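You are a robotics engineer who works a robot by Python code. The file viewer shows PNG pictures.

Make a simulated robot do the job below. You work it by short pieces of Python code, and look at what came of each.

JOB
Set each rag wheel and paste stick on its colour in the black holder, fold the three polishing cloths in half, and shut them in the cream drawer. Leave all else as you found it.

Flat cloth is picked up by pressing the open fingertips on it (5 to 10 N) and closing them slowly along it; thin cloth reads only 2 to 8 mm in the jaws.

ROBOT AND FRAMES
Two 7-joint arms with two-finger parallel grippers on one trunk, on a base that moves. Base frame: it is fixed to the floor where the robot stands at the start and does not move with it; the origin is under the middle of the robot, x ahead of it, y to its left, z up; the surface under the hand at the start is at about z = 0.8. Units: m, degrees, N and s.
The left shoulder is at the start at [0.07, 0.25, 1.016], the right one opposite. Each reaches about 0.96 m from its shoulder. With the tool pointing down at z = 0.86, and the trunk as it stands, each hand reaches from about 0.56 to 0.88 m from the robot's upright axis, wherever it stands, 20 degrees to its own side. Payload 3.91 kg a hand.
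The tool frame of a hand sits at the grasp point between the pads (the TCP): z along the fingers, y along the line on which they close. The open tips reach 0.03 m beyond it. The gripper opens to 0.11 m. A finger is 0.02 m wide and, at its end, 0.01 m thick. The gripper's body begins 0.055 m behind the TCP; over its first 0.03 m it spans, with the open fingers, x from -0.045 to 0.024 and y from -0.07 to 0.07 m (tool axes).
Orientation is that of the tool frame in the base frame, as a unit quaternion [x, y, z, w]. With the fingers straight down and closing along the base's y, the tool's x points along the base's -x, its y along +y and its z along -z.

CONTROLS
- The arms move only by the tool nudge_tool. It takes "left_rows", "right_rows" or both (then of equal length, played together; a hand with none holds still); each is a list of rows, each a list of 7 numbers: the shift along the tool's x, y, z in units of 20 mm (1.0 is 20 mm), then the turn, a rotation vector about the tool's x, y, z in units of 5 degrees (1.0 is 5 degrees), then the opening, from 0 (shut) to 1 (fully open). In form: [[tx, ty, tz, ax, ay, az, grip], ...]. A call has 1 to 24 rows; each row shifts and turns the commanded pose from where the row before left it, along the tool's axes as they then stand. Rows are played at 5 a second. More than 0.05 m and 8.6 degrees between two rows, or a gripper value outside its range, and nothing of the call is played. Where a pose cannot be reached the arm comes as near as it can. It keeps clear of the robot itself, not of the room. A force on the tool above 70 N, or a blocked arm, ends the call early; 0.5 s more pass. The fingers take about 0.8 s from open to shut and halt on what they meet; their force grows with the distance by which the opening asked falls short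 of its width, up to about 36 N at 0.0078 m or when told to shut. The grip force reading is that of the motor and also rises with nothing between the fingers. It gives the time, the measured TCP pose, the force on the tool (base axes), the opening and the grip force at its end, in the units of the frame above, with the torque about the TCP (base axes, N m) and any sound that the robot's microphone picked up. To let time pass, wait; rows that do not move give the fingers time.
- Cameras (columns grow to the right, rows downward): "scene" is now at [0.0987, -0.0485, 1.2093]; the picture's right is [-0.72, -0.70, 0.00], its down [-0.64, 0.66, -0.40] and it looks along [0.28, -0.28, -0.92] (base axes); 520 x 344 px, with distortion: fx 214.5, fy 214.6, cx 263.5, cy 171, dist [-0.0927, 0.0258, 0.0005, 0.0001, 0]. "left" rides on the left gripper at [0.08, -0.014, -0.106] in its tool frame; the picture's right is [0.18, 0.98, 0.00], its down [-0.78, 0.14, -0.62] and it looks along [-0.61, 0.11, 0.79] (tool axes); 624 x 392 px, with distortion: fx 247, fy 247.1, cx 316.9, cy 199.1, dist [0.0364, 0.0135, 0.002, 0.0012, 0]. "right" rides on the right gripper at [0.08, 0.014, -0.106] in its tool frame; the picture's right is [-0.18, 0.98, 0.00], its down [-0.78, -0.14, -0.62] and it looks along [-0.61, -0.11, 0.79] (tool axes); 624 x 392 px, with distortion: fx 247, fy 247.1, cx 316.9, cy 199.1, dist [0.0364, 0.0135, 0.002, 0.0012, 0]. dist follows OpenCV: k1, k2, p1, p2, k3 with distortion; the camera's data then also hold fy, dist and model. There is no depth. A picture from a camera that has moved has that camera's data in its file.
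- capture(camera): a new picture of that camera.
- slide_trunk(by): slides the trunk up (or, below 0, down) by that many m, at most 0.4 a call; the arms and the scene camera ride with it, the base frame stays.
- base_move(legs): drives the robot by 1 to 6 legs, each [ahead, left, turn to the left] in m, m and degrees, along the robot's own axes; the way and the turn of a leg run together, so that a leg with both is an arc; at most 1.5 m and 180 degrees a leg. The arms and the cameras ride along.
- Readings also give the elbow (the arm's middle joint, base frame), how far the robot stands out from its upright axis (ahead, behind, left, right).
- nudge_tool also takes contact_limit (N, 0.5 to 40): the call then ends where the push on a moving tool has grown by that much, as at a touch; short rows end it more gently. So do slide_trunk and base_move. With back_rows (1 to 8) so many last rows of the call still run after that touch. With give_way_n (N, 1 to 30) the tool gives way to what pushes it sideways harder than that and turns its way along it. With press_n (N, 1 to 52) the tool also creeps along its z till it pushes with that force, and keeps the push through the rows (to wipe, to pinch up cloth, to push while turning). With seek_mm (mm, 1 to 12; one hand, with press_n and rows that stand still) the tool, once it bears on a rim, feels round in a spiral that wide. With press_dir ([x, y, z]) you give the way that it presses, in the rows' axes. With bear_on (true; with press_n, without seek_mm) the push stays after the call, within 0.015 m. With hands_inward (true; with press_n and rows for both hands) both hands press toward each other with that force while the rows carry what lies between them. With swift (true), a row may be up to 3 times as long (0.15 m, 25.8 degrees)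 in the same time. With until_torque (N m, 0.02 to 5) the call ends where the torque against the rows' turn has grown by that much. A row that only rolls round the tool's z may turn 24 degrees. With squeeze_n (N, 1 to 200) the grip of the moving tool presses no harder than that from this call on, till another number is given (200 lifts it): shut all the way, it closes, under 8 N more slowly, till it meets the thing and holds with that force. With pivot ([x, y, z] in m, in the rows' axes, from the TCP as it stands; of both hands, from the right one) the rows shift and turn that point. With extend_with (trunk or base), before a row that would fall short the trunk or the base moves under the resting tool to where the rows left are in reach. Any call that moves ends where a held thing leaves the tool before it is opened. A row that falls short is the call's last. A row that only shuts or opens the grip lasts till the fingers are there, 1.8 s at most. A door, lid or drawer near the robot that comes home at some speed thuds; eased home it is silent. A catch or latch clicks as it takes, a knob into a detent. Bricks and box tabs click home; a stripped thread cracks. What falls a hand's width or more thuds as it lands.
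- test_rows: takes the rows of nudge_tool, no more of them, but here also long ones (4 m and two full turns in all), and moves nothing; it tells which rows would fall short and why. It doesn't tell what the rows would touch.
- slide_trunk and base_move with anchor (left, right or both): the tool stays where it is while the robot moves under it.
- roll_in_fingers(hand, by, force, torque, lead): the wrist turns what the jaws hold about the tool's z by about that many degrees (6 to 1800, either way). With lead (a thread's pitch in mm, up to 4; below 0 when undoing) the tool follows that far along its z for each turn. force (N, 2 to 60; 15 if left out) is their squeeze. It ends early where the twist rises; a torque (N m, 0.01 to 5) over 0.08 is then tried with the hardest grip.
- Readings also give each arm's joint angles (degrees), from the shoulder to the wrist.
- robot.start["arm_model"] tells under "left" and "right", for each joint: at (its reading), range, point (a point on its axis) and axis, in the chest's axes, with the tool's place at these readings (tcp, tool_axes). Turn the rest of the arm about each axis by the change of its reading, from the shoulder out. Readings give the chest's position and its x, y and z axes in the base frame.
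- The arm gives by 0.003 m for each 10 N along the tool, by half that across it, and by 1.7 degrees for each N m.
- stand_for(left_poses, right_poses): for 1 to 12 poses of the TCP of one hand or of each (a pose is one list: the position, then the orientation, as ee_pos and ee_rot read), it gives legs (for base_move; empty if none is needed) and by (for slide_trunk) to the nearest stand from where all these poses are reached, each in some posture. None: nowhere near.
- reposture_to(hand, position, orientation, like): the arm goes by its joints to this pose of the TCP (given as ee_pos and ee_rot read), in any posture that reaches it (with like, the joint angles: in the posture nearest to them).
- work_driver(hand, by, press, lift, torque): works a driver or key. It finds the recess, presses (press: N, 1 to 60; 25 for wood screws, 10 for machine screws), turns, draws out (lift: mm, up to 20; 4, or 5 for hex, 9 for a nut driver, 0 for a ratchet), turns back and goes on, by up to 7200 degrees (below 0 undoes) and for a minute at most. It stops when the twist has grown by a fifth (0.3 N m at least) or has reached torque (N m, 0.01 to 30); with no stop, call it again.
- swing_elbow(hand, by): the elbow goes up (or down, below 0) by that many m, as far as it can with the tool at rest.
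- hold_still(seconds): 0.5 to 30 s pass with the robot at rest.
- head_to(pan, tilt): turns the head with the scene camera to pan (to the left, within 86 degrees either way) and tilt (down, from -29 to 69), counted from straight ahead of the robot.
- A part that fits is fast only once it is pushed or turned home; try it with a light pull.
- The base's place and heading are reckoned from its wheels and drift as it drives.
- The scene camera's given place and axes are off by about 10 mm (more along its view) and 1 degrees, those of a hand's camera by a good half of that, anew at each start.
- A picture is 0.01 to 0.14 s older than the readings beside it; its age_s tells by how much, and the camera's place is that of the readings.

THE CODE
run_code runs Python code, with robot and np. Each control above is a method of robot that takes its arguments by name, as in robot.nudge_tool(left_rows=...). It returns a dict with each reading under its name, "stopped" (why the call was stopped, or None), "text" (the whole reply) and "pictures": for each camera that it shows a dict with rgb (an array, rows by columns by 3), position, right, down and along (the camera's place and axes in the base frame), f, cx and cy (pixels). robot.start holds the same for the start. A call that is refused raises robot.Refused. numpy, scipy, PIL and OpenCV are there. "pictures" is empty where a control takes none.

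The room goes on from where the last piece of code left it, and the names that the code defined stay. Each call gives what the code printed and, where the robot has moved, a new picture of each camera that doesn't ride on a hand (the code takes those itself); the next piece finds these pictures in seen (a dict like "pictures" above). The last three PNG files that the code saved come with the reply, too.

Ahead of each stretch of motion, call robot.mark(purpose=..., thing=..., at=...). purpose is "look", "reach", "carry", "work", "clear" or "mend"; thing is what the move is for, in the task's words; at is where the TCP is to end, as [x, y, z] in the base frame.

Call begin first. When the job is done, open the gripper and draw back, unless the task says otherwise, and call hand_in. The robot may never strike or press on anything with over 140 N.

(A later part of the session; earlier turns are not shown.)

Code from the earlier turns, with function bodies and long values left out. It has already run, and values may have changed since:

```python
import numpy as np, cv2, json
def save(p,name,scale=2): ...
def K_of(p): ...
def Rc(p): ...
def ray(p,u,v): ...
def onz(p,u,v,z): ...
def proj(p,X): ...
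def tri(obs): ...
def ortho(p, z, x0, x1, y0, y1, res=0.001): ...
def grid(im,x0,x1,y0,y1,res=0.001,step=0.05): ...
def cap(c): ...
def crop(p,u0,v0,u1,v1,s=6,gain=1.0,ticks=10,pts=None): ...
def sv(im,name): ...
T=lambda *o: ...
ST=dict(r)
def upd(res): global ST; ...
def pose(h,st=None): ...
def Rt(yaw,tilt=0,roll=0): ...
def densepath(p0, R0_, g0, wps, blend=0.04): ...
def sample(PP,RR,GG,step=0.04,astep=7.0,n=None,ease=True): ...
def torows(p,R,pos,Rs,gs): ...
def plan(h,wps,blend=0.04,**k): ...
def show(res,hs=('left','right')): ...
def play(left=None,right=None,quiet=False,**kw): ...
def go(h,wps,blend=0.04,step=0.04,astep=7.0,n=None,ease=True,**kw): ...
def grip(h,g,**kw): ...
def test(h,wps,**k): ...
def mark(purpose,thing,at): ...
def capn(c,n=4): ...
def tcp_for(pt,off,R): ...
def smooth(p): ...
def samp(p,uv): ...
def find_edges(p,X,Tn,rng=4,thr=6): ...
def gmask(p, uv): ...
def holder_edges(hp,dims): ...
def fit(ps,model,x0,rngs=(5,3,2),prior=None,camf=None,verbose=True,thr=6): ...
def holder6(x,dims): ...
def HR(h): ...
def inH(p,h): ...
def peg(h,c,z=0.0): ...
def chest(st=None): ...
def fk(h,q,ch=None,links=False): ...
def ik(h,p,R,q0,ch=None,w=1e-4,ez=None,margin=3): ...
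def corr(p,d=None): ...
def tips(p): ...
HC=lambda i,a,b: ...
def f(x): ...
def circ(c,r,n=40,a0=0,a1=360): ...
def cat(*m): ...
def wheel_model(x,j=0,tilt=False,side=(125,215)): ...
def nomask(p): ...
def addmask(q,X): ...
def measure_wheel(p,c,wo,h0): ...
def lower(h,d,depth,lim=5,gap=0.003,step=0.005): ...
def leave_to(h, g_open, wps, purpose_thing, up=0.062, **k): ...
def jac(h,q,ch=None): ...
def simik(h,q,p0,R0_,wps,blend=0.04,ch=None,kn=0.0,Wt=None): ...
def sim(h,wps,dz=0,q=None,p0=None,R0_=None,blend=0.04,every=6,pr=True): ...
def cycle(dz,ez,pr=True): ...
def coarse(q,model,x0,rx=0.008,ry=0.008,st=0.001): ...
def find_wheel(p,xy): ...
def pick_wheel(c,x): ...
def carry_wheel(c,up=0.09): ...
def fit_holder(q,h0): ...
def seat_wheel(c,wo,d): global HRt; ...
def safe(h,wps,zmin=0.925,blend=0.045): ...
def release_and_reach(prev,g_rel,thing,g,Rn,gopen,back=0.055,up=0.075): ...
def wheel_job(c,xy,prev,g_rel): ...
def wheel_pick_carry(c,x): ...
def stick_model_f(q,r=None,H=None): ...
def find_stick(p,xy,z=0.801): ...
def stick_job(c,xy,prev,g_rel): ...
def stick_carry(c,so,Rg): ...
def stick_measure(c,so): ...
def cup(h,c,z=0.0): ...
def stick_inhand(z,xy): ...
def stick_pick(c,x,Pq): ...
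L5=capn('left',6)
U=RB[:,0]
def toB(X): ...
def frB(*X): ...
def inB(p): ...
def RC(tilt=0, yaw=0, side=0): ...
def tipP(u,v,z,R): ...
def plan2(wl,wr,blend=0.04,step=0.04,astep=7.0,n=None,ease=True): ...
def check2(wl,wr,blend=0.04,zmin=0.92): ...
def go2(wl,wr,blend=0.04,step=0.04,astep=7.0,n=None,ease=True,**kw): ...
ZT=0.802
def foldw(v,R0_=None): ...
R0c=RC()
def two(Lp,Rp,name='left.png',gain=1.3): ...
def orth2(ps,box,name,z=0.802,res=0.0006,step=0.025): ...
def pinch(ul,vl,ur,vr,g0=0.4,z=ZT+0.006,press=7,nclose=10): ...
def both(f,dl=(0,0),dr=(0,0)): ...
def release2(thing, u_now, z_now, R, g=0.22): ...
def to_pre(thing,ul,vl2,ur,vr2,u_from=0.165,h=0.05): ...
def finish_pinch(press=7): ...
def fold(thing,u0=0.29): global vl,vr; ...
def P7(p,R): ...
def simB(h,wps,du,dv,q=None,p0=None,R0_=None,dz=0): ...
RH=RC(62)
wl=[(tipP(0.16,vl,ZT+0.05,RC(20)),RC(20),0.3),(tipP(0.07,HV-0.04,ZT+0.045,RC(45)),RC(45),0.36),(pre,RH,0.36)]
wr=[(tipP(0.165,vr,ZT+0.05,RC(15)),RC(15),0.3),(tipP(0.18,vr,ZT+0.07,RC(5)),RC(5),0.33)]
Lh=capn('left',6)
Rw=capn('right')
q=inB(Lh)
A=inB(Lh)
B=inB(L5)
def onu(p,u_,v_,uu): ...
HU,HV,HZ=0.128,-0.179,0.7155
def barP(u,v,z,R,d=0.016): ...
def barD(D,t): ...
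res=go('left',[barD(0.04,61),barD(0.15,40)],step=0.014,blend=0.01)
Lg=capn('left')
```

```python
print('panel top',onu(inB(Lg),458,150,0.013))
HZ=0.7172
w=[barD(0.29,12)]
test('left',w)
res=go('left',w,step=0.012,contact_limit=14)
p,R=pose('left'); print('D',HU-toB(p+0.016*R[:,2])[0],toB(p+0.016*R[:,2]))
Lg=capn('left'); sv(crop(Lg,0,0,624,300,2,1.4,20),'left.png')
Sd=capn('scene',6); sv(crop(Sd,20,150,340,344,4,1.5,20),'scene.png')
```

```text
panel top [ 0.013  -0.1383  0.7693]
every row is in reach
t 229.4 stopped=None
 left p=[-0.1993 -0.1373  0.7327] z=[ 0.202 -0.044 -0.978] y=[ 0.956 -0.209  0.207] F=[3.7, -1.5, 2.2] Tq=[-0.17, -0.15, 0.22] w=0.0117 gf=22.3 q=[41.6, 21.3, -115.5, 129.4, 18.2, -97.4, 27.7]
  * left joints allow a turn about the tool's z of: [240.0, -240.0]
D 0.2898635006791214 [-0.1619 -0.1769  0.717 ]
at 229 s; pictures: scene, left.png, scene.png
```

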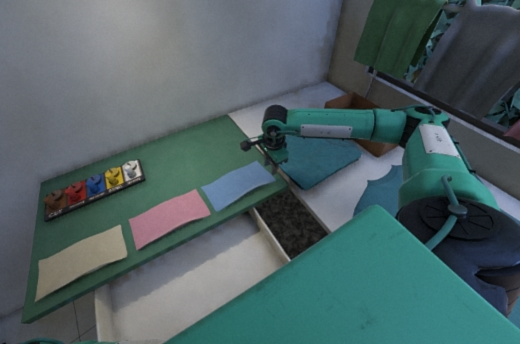

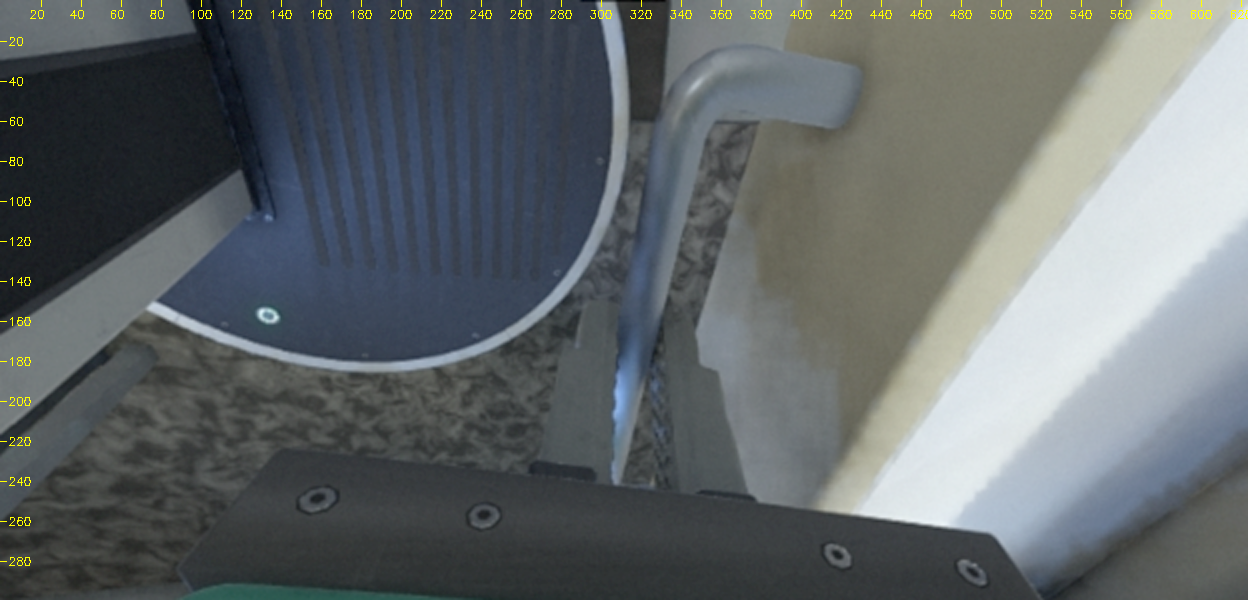

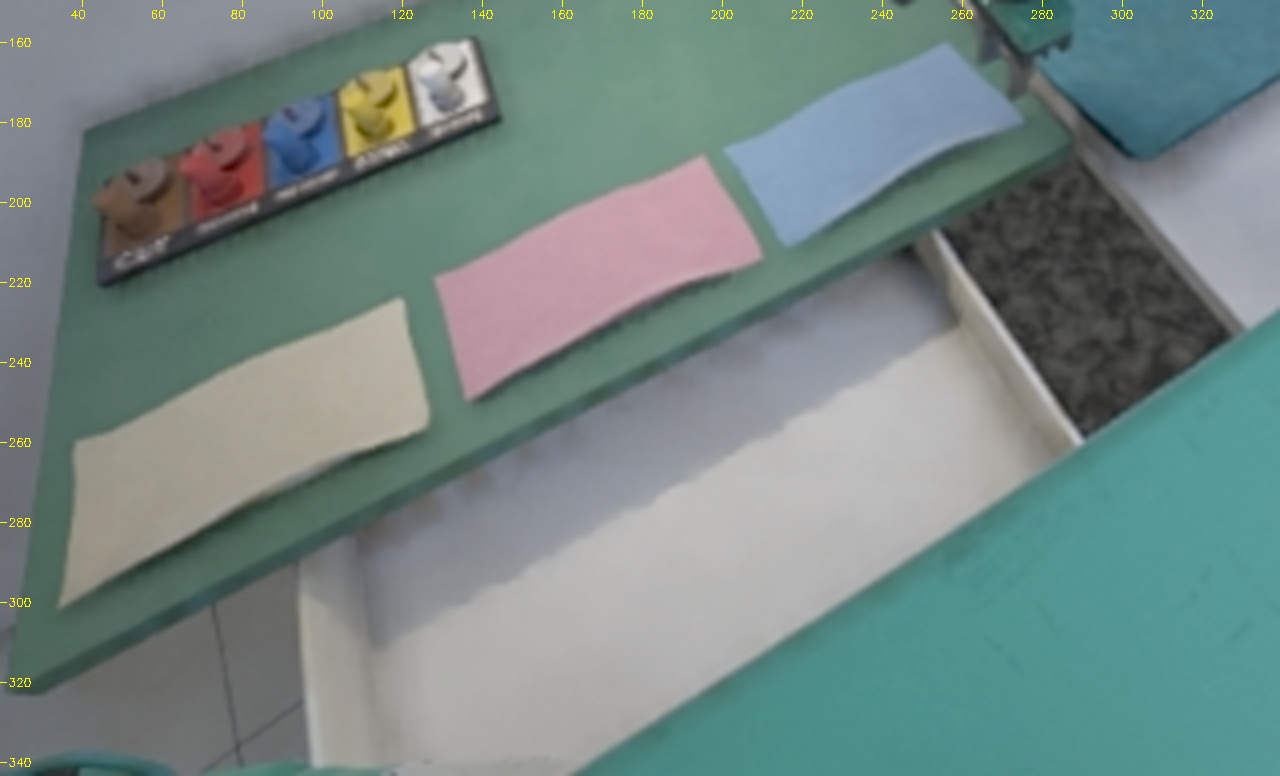

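```python
p,R=pose('left')
wl1=[(p-0.095*R[:,2]+0.012*U,RC(8),0.22),(tipP(-0.03,-0.25,0.87,RC(3)),RC(3),0.3)]
wl2=[(tipP(0.15,-0.35,ZT+0.07,R0c),R0c,0.3),(tipP(0.178,-0.356,ZT+0.04,R0c),R0c,0.3)]
sim('left',wl1+wl2,every=0); test('left',wl1+wl2)
mark("clear","cream drawer",wl1[0][0]); grip('left',0.22,quiet=True)
mark("reach","blue polishing cloth",tipP(0.178,-0.356,ZT,R0c))
go('left',wl1,blend=0.04)
Ld=capn('left'); sv(crop(Ld,0,0,624,300,2,1.2,20),'scene.png')
go2(wl2,[(tipP(0.178,-0.556,ZT+0.04,R0c),R0c,0.3)],blend=0.04)
Lc=capn('left');Rc_=capn('right'); two(Lc,Rc_)
orth2([Lc,Rc_],(0.05,0.35,-0.66,-0.26),'right.png')
```

```text
end [ 63.  -1. -79.  80.  62. -95. -13.] [ 0.0736 -0.0157  1.0392] min elbow z 0.926 max err 0.0000
left hand would fall short: row 2, 3, 4, 5, 6, 7 (row 2: the arm would meet the robot's body; short by 0.011 m and 0.0 degrees; another posture of the arm reaches the last pose; with extend_with the robot looks for a place from which the rows are in reach)
t 231.9 stopped=None
 left p=[-0.205  -0.1356  0.7841] z=[ 0.163 -0.037 -0.986] y=[ 0.963 -0.21   0.167] F=[0.2, 0.0, -1.1] Tq=[-0.01, -0.01, -0.01] w=0.0238 gf=0.1 q=[42.6, 20.7, -111.2, 136.2, 24.2, -103.7, 28.1]
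  * left hand out of reach, approached as far as the arm can: row 2 (row 2: the arm would meet the robot's body; short by 0.008 m and 0.0 degrees)
  * left joints allow a turn about the tool's z of: [120.0, -220.0]
t 234.8 stopped=None
 left p=[ 0.0978 -0.3869  0.87  ] z=[-0.006  0.001 -1.   ] y=[ 0.976 -0.218 -0.006] F=[0.0, 0.0, -0.9] Tq=[0.0, 0.0, 0.0] w=0.0328 gf=0.1 q=[64.7, -0.5, -80.9, 79.7, 63.5, -93.7, -12.7]
 right p=[ 0.0542 -0.5809  0.872 ] z=[ 0.006 -0.001 -1.   ] y=[ 0.977 -0.214  0.006] F=[0.3, 0.0, -0.1] Tq=[-0.01, 0.06, 0.01] w=0.0347 gf=0.0 q=[62.1, 59.5, -77.3, 107.2, -107.2, 82.8, -43.0]
  * left joints allow a turn about the tool's z of: [160.0, -210.0]
  * right joints allow a turn about the tool's z of: [220.0, -130.0]
at 235 s; pictures: scene, scene.png, left.png, right.png
```

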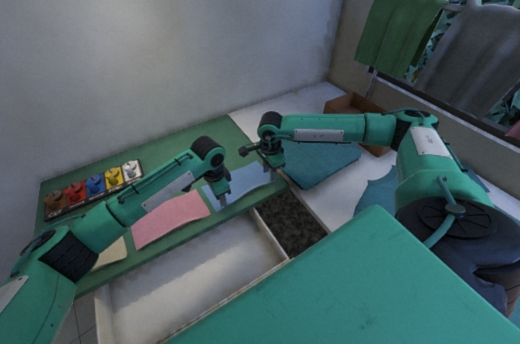

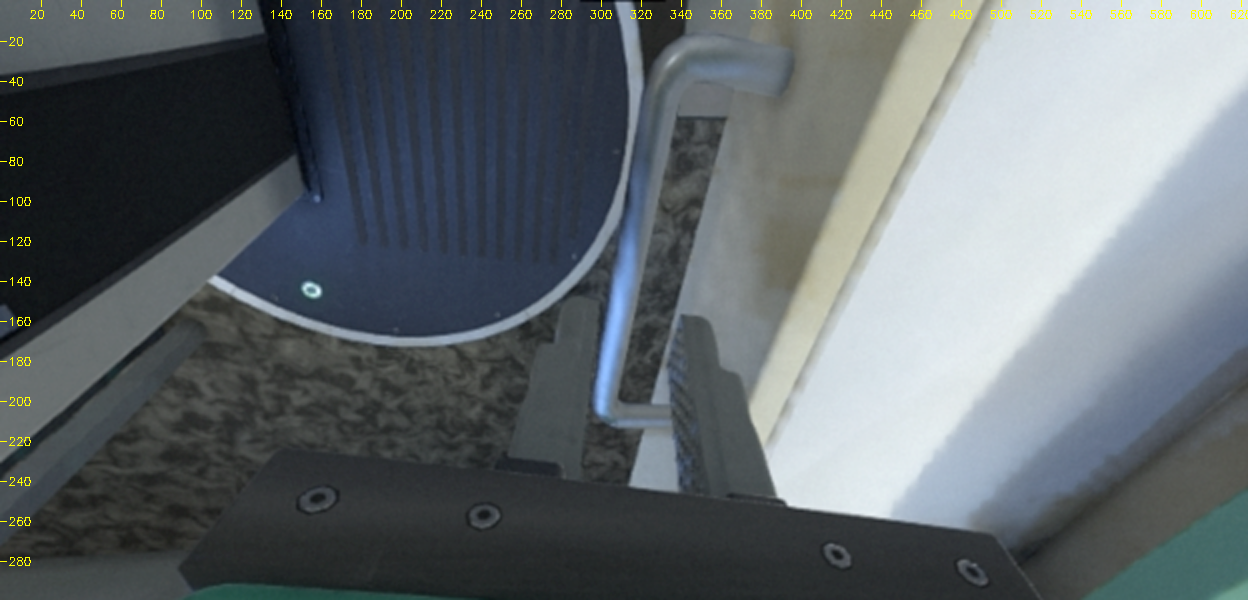

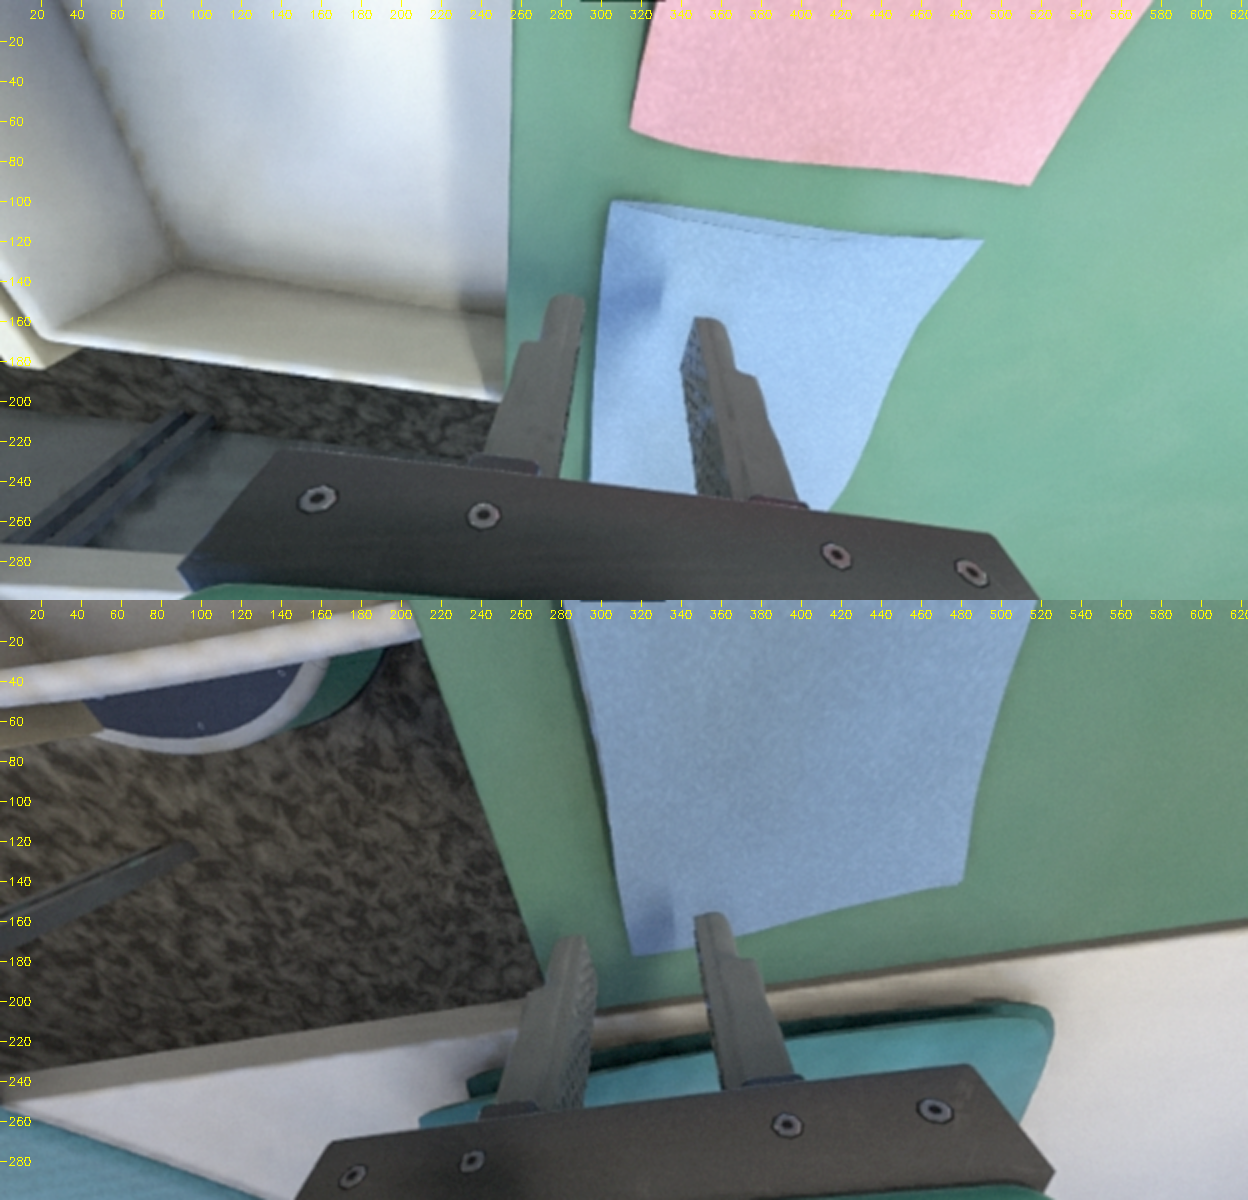

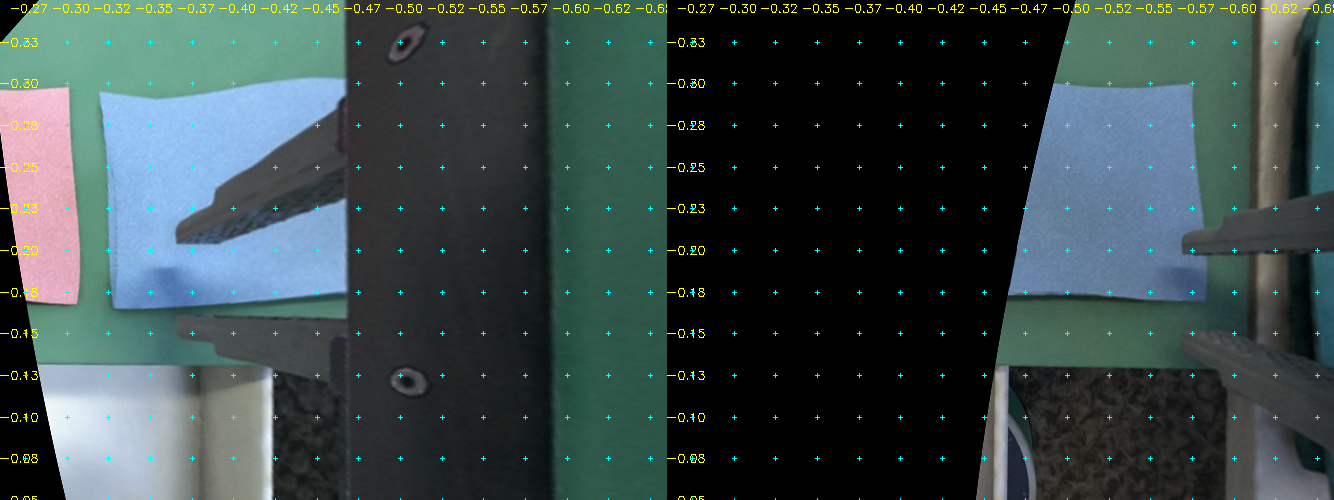

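```python
A=inB(Lc); Sd2=capn('scene',6); S=inB(Sd2); C=inB(Rc_)
for z in(0.75,0.76,0.769): print(z,'top corner',onz(A,27,165,z),'wall top',onz(A,245,196,z),'R cam wall',onz(C,120,18,z),onz(C,125,31,z),'panel corner',onz(A,22,184,z))
for z in(0.68,0.69,0.70): print(z,'floor corner',onz(A,90,135,z),onz(A,245,157,z))
sv(crop(Sd2,80,190,320,344,5,1.5,10),'scene.png')
sv(crop(Lc,0,0,270,220,4,1.0,10),'left.png')
print(ST['chest position'],ST['chest axes'])
```

```text
0.75 top corner [-0.0975 -0.4597  0.75  ] wall top [ 0.1128 -0.4612  0.75  ] R cam wall [ 0.0492 -0.453   0.75  ] [ 0.0473 -0.4602  0.75  ] panel corner [-0.1138 -0.4861  0.75  ]
0.76 top corner [-0.0859 -0.4516  0.76  ] wall top [ 0.1151 -0.453   0.76  ] R cam wall [ 0.0553 -0.4537  0.76  ] [ 0.0535 -0.4606  0.76  ] panel corner [-0.1014 -0.4768  0.76  ]
0.769 top corner [-0.0754 -0.4442  0.769 ] wall top [ 0.1172 -0.4456  0.769 ] R cam wall [ 0.0609 -0.4543  0.769 ] [ 0.0591 -0.461   0.769 ] panel corner [-0.0903 -0.4684  0.769 ]
0.68 floor corner [-0.0887 -0.456   0.68  ] [ 0.0967 -0.4517  0.68  ]
0.69 floor corner [-0.0801 -0.4499  0.69  ] [ 0.099  -0.4457  0.69  ]
0.7 floor corner [-0.0715 -0.4439  0.7   ] [ 0.1013 -0.4398  0.7   ]
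[-0.3912, -0.1445, 1.2141] [[0.9759, -0.2181, -0.0039], [0.2181, 0.9759, 0.0018], [0.0034, -0.0026, 1.0]]
at 235 s; pictures: scene.png, left.png
```

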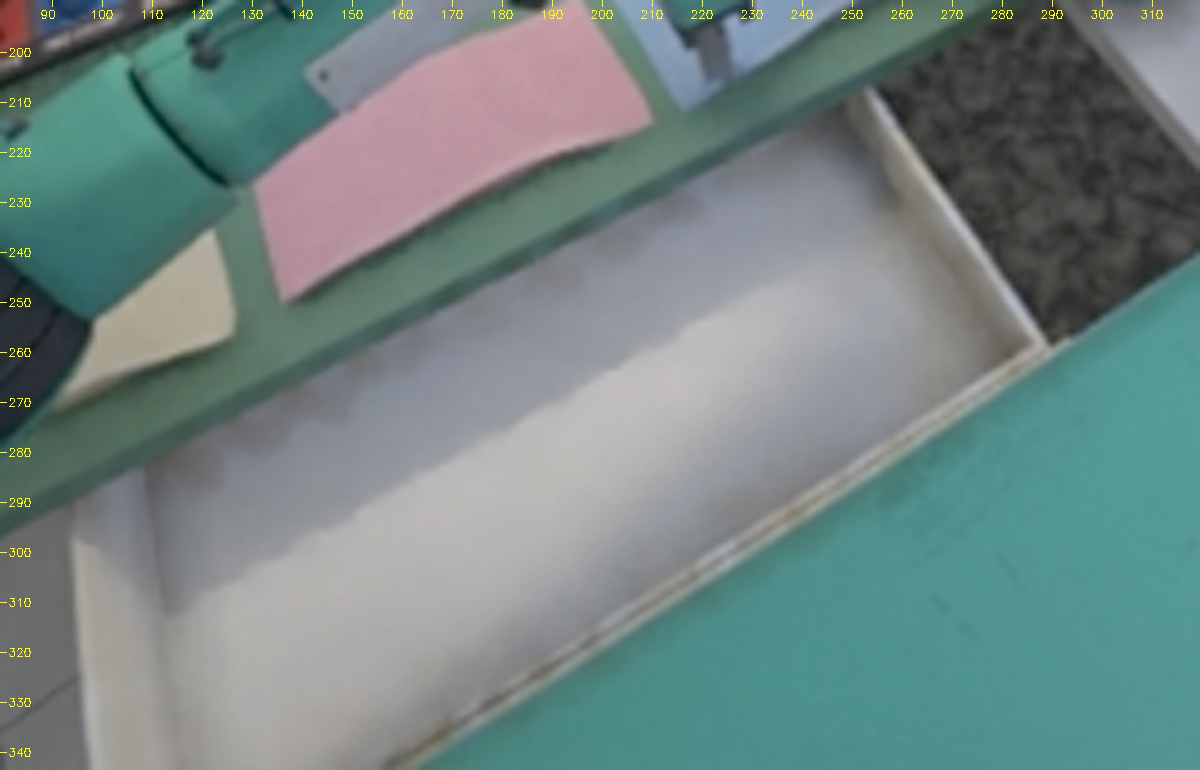

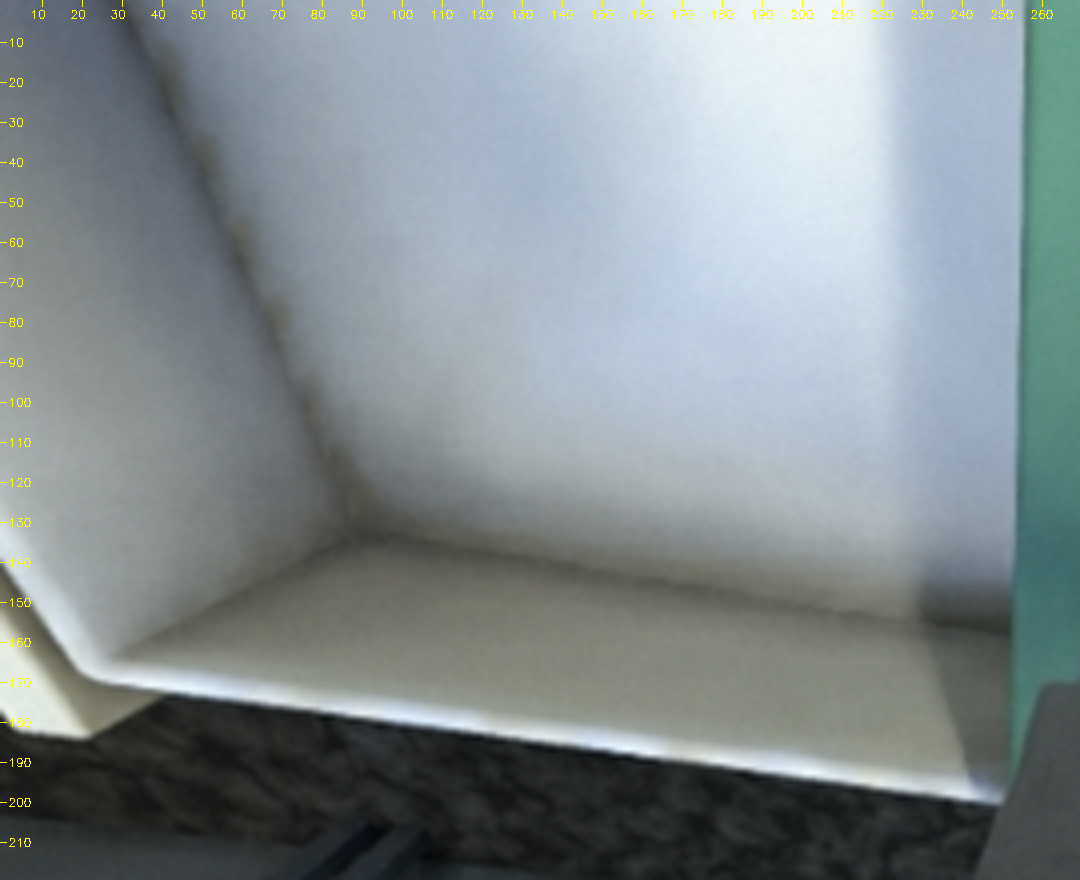

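```python
RP=RC(3)
def crease_pinch(ul,vl_,ur,vr_,strip=0.018,gap=0.005,press=6):
    w=strip+gap; g0=w/0.11; off=strip-w/2
    go2([(tipP(ul+off,vl_,ZT+0.007,RP),RP,g0)],[(tipP(ur+off,vr_,ZT+0.007,RP),RP,g0)],step=0.018,quiet=True)
    n=6; sh=(w-0.003)/2/0.02/n
    rows=[[0,0,0,0,0,0,g0]]*4+[[0,sh,0,0,0,0,float(g)] for g in np.linspace(g0,0.02,n+1)[1:]]+[[0,0,0,0,0,0,0]]*3
    res=play(left=rows,right=rows,press_n=press,squeeze_n=200)
    if res['stopped'] and 'left the tool' in res['stopped']: res=finish_pinch(press)
    return res
res=crease_pinch(0.1665,-0.355,0.171,-0.557)
Lc=capn('left');Rc_=capn('right')
sv(np.concatenate([crop(Lc,220,60,540,240,4,1.3,20),crop(Rc_,220,60,540,240,4,1.3,20)],0),'left.png')
orth2([Lc,Rc_],(0.05,0.35,-0.66,-0.26),'right.png')
```

```text
t 244.0 stopped=None
 left p=[ 0.1002 -0.3868  0.8349] z=[ 0.052 -0.017 -0.998] y=[ 0.975 -0.215  0.055] F=[-2.7, -1.1, 6.1] Tq=[0.02, 0.07, 0.03] w=0.0023 gf=10.4 q=[62.4, -0.2, -83.4, 78.9, 58.5, -89.7, -12.5]
 right p=[ 0.063  -0.5849  0.8377] z=[ 0.051 -0.013 -0.999] y=[ 0.975 -0.218  0.053] F=[2.2, -1.3, 6.3] Tq=[-0.09, -0.04, 0.01] w=0.0023 gf=5.3 q=[59.1, 58.3, -78.2, 104.6, -111.8, 77.8, -43.2]
  * left_mean force: [-2.36, -1.19, 6.32]
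  * right_mean force: [2.24, -1.34, 6.07]
  * left joints allow a turn about the tool's z of: [160.0, -210.0]
  * right joints allow a turn about the tool's z of: [220.0, -130.0]
at 244 s; pictures: scene, left.png, right.png
```

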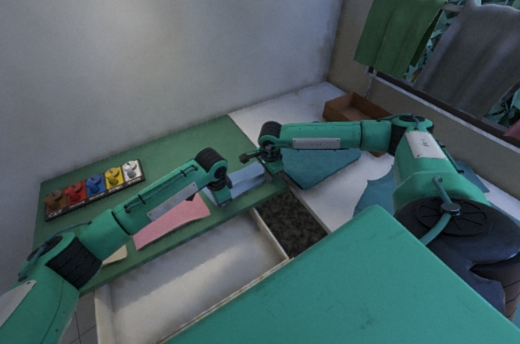

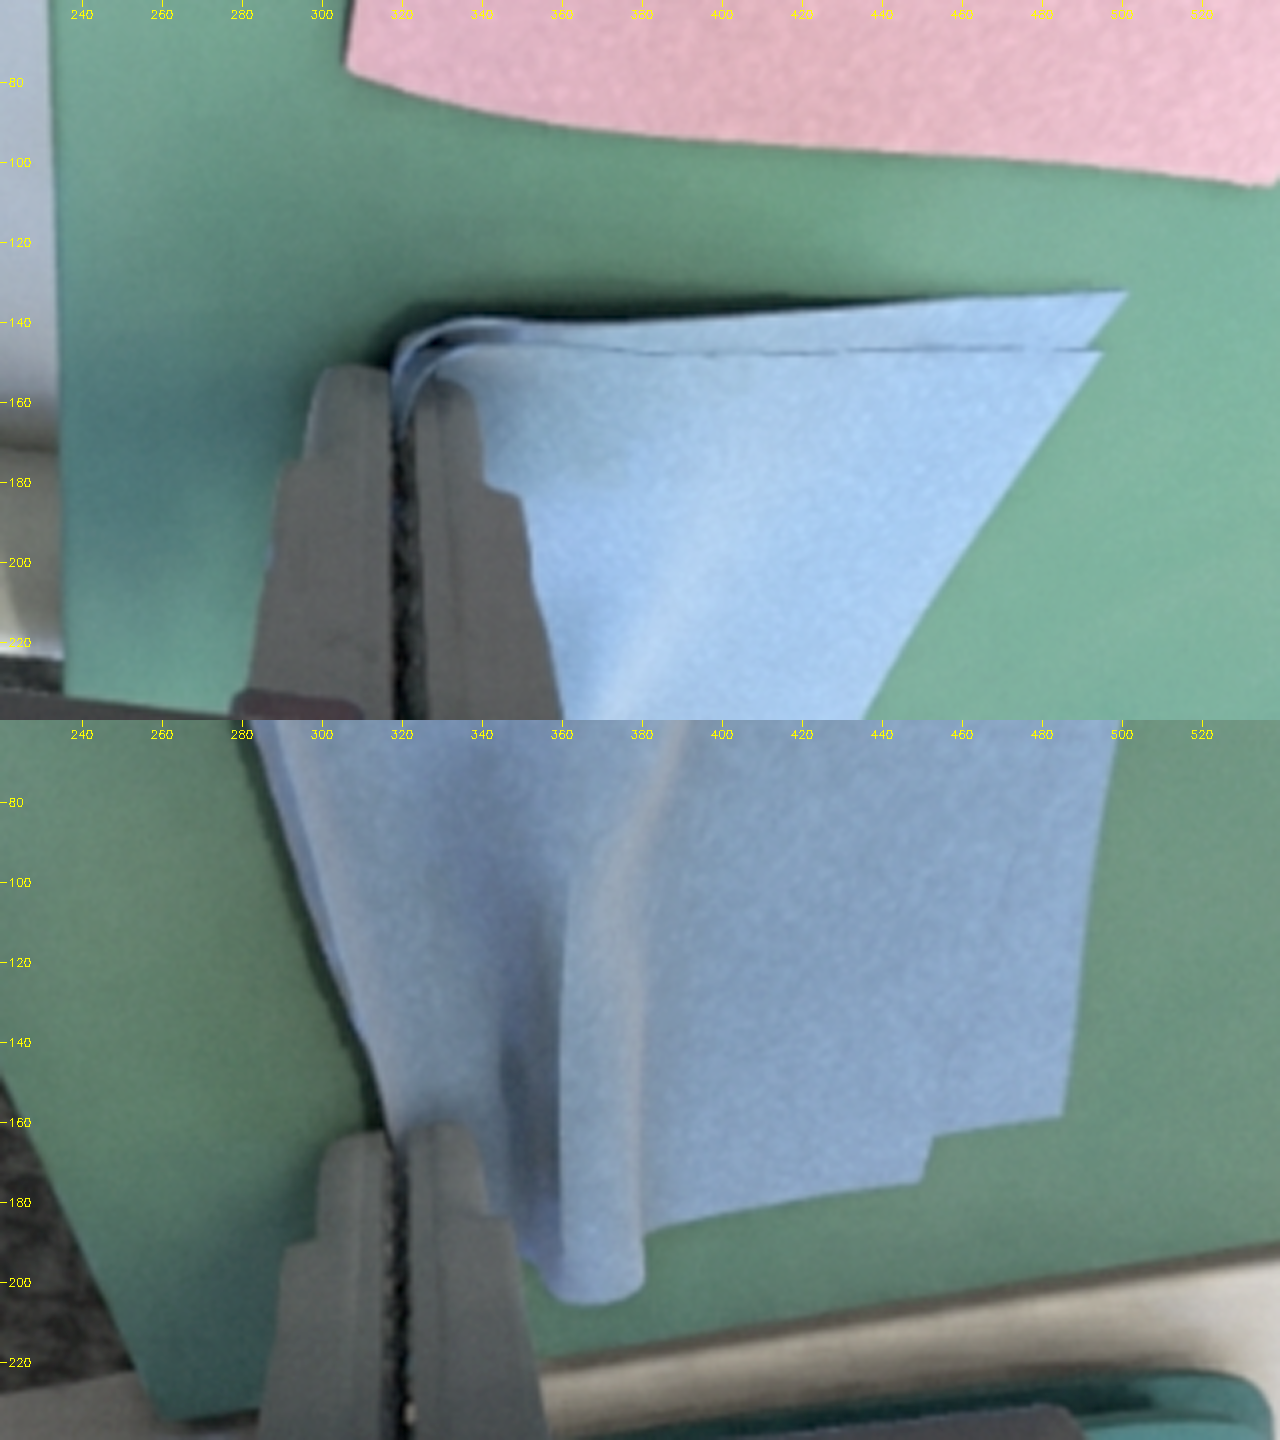

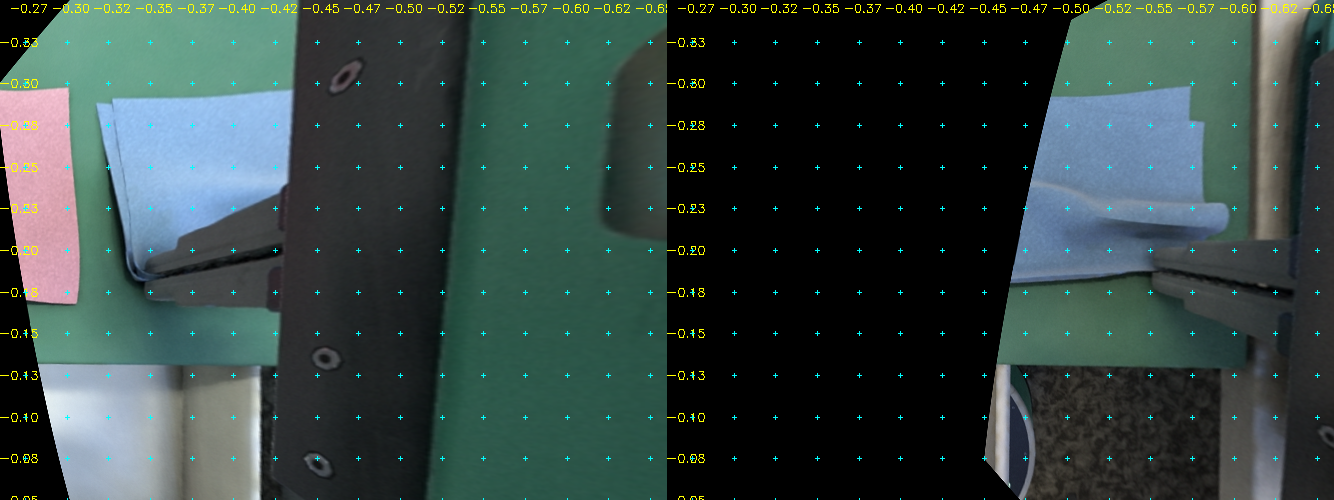

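```python
rows=[[0,0,0,0,0,0,0]]*2
res=play(left=rows,right=rows,squeeze_n=200)
vl=toB(pose('left')[0])[1]; vr=toB(pose('right')[0])[1]; print(vl,vr)
assert min(res['left_finger_force'],res['right_finger_force'])>15
mark("carry","blue polishing cloth",tipP(-0.012,-0.205,0.70,R0c))
wl,wr=both([(0.20,ZT+0.07,R0c,0),(0.20,ZT+0.145,R0c,0)])
assert check2(wl,wr)
res=go2(wl,wr,blend=0.05,step=0.018)
two(capn('left'),capn('right'))
sv(crop(capn('scene'),130,90,330,250,6,1.4,20),'scene.png')
```

```text
t 244.5 stopped=None
 left p=[ 0.1002 -0.3868  0.8349] z=[ 0.052 -0.017 -0.998] y=[ 0.975 -0.215  0.055] F=[-2.3, -1.2, 5.6] Tq=[0.0, 0.05, 0.02] w=0.0023 gf=10.0 q=[62.4, -0.2, -83.4, 78.9, 58.5, -89.7, -12.5]
 right p=[ 0.063  -0.5849  0.8377] z=[ 0.051 -0.013 -0.999] y=[ 0.975 -0.218  0.053] F=[2.2, -1.3, 6.1] Tq=[-0.1, -0.05, 0.01] w=0.0023 gf=5.4 q=[59.1, 58.3, -78.2, 104.6, -111.8, 77.8, -43.2]
  * left_mean force: [-2.26, -1.15, 5.68]
  * right_mean force: [2.19, -1.35, 6.13]
  * left joints allow a turn about the tool's z of: [160.0, -210.0]
  * right joints allow a turn about the tool's z of: [220.0, -130.0]
-0.3562603574775164 -0.5577272899861299
Traceback (most recent call last):
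  File "code85", line 5, in <module>
    assert min(res['left_finger_force'],res['right_finger_force'])>15
           ^^^^^^^^^^^^^^^^^^^^^^^^^^^^^^^^^^^^^^^^^^^^^^^^^^^^^^^^^^
AssertionError
at 245 s; pictures: scene
```

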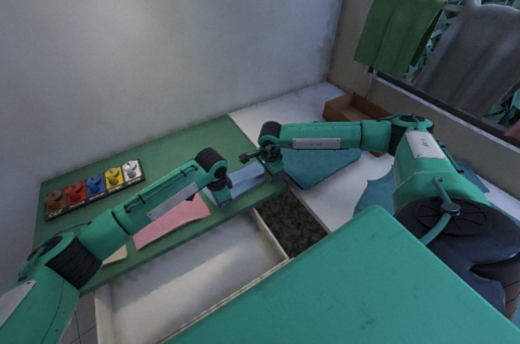

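```python
mark("mend","blue polishing cloth",pose('left')[0])
rows=[[0,0,0,0,0,0,0.052],[0,0,0,0,0,0,0]]
res=play(left=rows,right=rows,squeeze_n=200)
assert min(res['left_finger_force'],res['right_finger_force'])>15 and min(res['left_grip_width'],res['right_grip_width'])>0.001
mark("carry","blue polishing cloth",tipP(-0.012,-0.205,0.70,R0c))
wl,wr=both([(0.20,ZT+0.07,R0c,0),(0.20,ZT+0.145,R0c,0)])
assert check2(wl,wr)
res=go2(wl,wr,blend=0.05,step=0.018)
two(capn('left'),capn('right'))
sv(crop(capn('scene'),130,90,330,250,6,1.4,20),'scene.png')
```

```text
t 250.4 stopped=None
 left p=[ 0.1008 -0.3875  0.8345] z=[ 0.051 -0.013 -0.999] y=[ 0.975 -0.215  0.053] F=[0.1, -0.2, -0.7] Tq=[0.01, 0.01, -0.02] w=0.0020 gf=32.4 q=[62.4, -0.4, -83.4, 78.7, 58.6, -89.9, -12.5]
 right p=[ 0.0631 -0.5849  0.8374] z=[ 0.05  -0.011 -0.999] y=[ 0.975 -0.218  0.051] F=[0.2, -0.1, -0.2] Tq=[0.01, 0.02, 0.01] w=0.0020 gf=19.0 q=[59.0, 58.4, -78.1, 104.7, -111.7, 77.8, -43.2]
  * left_mean force: [0.03, -0.19, -0.65]
  * right_mean force: [0.21, -0.15, -0.04]
  * left joints allow a turn about the tool's z of: [160.0, -210.0]
  * right joints allow a turn about the tool's z of: [220.0, -130.0]
left sim end [  72.   -1.  -74.   80.   69. -102.  -13.] elbow [ 0.0993 -0.0046  1.0987] min z 1.034 err 0.0000
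right sim end [ 71.  59. -72. 107. -99.  94. -44.] elbow [-0.0737 -0.8073  1.1471] min z 1.104 err 0.0000
every row is in reach
t 253.4 stopped=None
 left p=[ 0.119  -0.3892  0.9738] z=[ 0.     0.003 -1.   ] y=[ 0.978 -0.209 -0.   ] F=[-0.2, -1.4, -0.9] Tq=[-0.05, 0.01, -0.01] w=0.0020 gf=32.8 q=[72.4, -1.2, -74.7, 80.5, 69.4, -101.8, -12.4]
 right p=[ 0.0753 -0.5874  0.9737] z=[-0.001  0.002 -1.   ] y=[ 0.977 -0.211 -0.002] F=[0.2, 1.3, -0.5] Tq=[0.04, -0.02, 0.0] w=0.0020 gf=19.3 q=[70.2, 59.0, -71.6, 106.9, -99.4, 94.0, -44.4]
  * left joints allow a turn about the tool's z of: [160.0, -190.0]
  * right joints allow a turn about the tool's z of: [220.0, -120.0]
at 254 s; pictures: scene, left.png, scene.png
```

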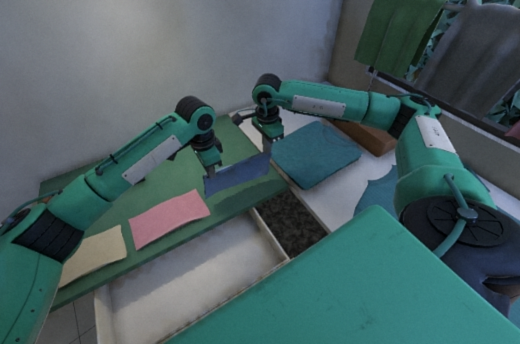

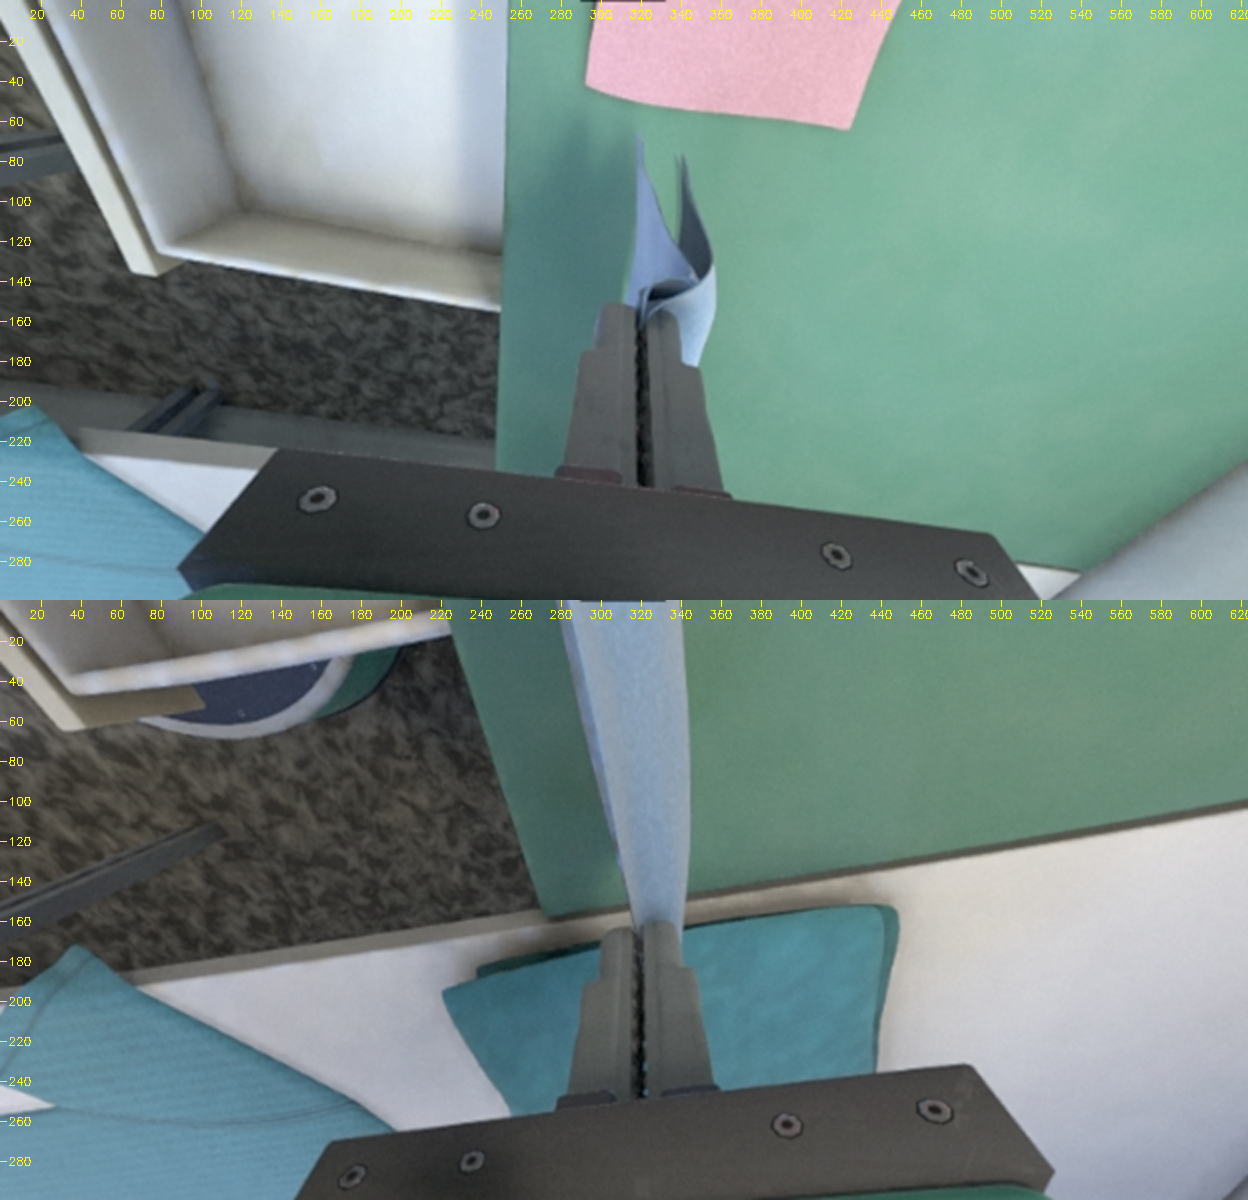

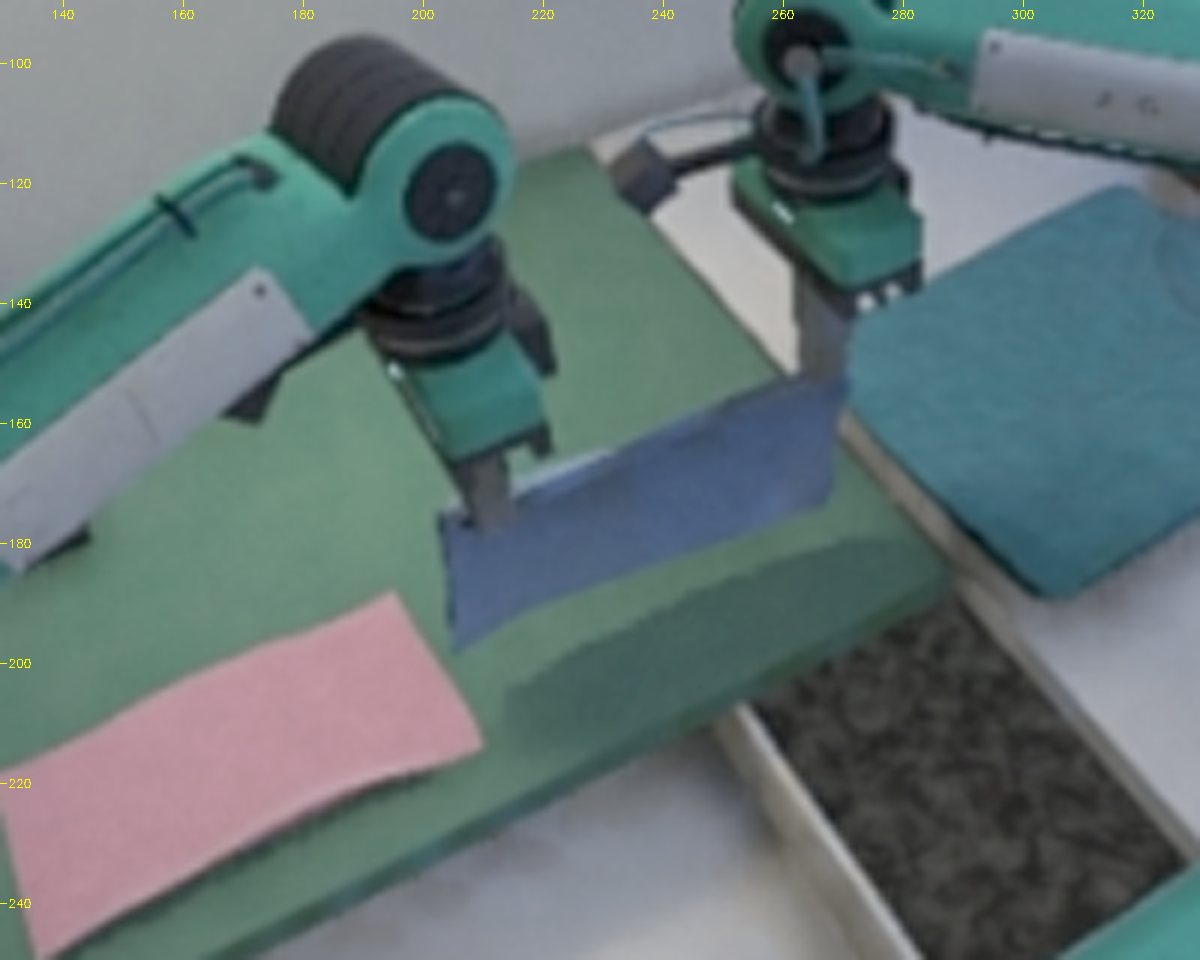

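```python
Lu=capn('left');Ru=capn('right'); A2=inB(Lu); C2=inB(Ru)
print('floor corner');T((A,90,134),(A2,122,104))
print('top inner corner');T((A,27,165),(A2,81,123.5))
print('top inner corner L/R');T((A,27,165),(A2,81,123.5),(C2,39,38))
print('panel end');T((A,22,184),(A2,78,137.5))
sv(crop(Lu,0,0,270,160,5,1.0,10),'left.png')
```

```text
floor corner
[-0.0803 -0.4483  0.6898] [array([-0.7, -0.4]), array([0.5, 0.4])]
top inner corner
[-0.096  -0.4582  0.7516] [array([-0.4, -0.2]), array([0.3, 0.2])]
top inner corner L/R
[-0.0854 -0.4519  0.7596] [array([1.4, 0.2]), array([ 3.1, -0.6]), array([-4.7,  0.7])]
panel end
[-0.095  -0.4716  0.7653] [array([-0.4, -0.2]), array([0.3, 0.2])]
at 254 s; pictures: left.png
```

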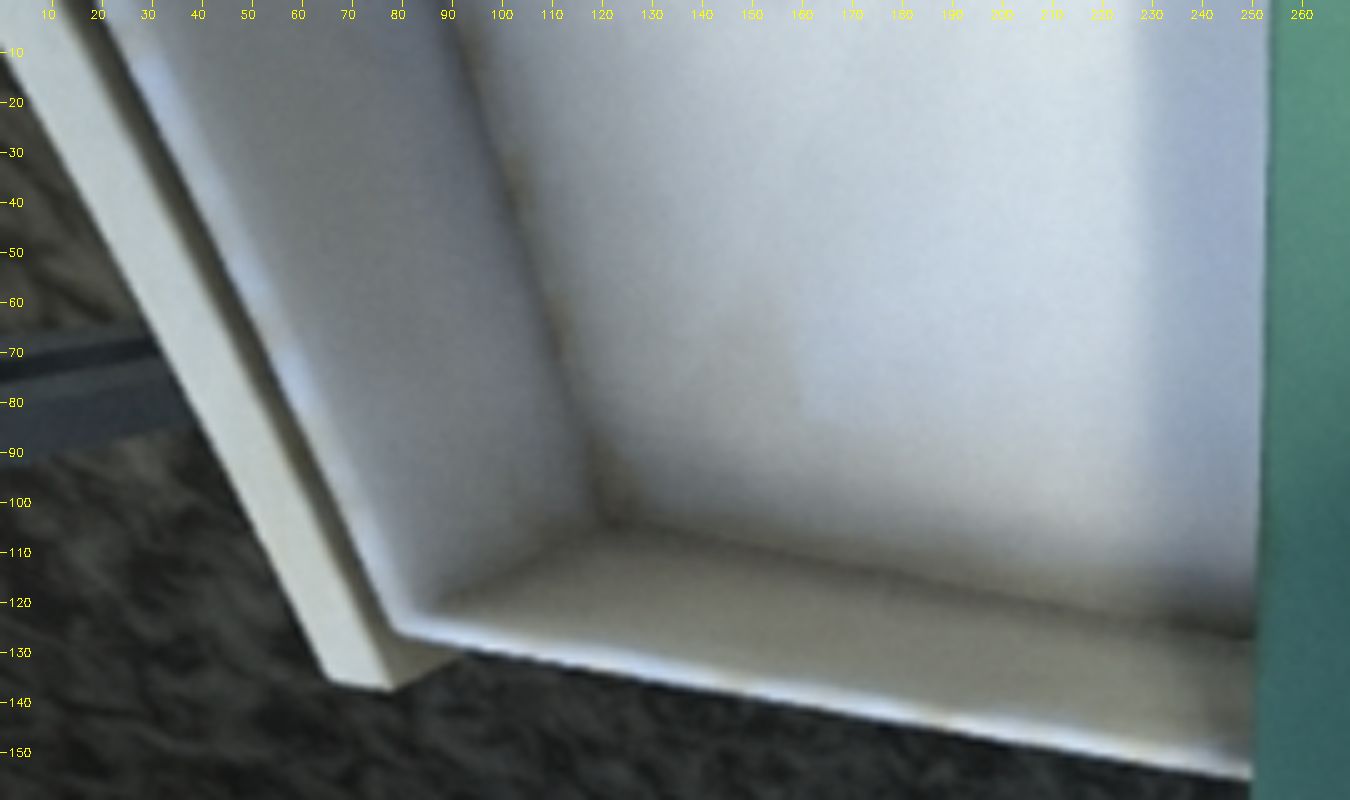

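```python
ZF=0.689
def lay_in_drawer(vl_new,vr_new,u_end=-0.022,z_end=ZF+0.012,u_touch=0.113,first=None):
    global vl,vr
    z0=ZT+0.145
    v0l,v0r=vl,vr; vl,vr=vl_new,vr_new
    def w(v0,v): return [(tipP(0.105,v0+0.25*(v-v0),z0,R0c),R0c,0),(tipP(0.095,v,z0-0.005,R0c),),(tipP(0.098,v,ZF+0.19,R0c),),(tipP(u_touch,v,ZF+0.14,R0c),)]
    wl,wr=w(v0l,vl),w(v0r,vr)
    el,er=both([(u_end,z_end,R0c,0)])
    assert check2(wl+el,wr+er,blend=0.03,zmin=0.88)
    res=go2(wl,wr,blend=0.035,step=0.022,quiet=True); assert not res['stopped'] and 'out of reach' not in res['text']
    two(capn('left'),capn('right'),'right.png')
    res=go2(el,er,step=0.014)
    Lc=capn('left');Rc_=capn('right'); two(Lc,Rc_)
    return Lc,Rc_
Lc,Rc_=lay_in_drawer(-0.2165,-0.416)
```

```text
left sim end [ 45.  22. -93. 113.  43. -89.   3.] elbow [-0.0175  0.155   0.9421] min z 0.942 err 0.0000
right sim end [  43.   50.  -92.  125. -137.   78.  -10.] elbow [-0.0983 -0.7668  1.0139] min z 1.014 err 0.0000
every row is in reach
t 261.9 stopped=None
 left p=[-0.069  -0.2078  0.7313] z=[-0.    -0.003 -1.   ] y=[ 0.976 -0.218  0.   ] F=[0.1, 0.3, -0.9] Tq=[-0.04, 0.0, -0.01] w=0.0020 gf=32.9 q=[50.2, 20.9, -99.0, 112.8, 46.4, -84.8, 7.0]
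 right p=[-0.1105 -0.4003  0.7306] z=[ 0.     0.003 -1.   ] y=[ 0.976 -0.219 -0.   ] F=[0.3, -0.1, -0.2] Tq=[0.0, 0.04, 0.01] w=0.0020 gf=18.8 q=[43.8, 49.6, -92.3, 124.1, -136.9, 77.3, -9.3]
  * left joints allow a turn about the tool's z of: [210.0, -230.0]
  * right joints allow a turn about the tool's z of: [220.0, -190.0]
at 262 s; pictures: scene, right.png, left.png
```

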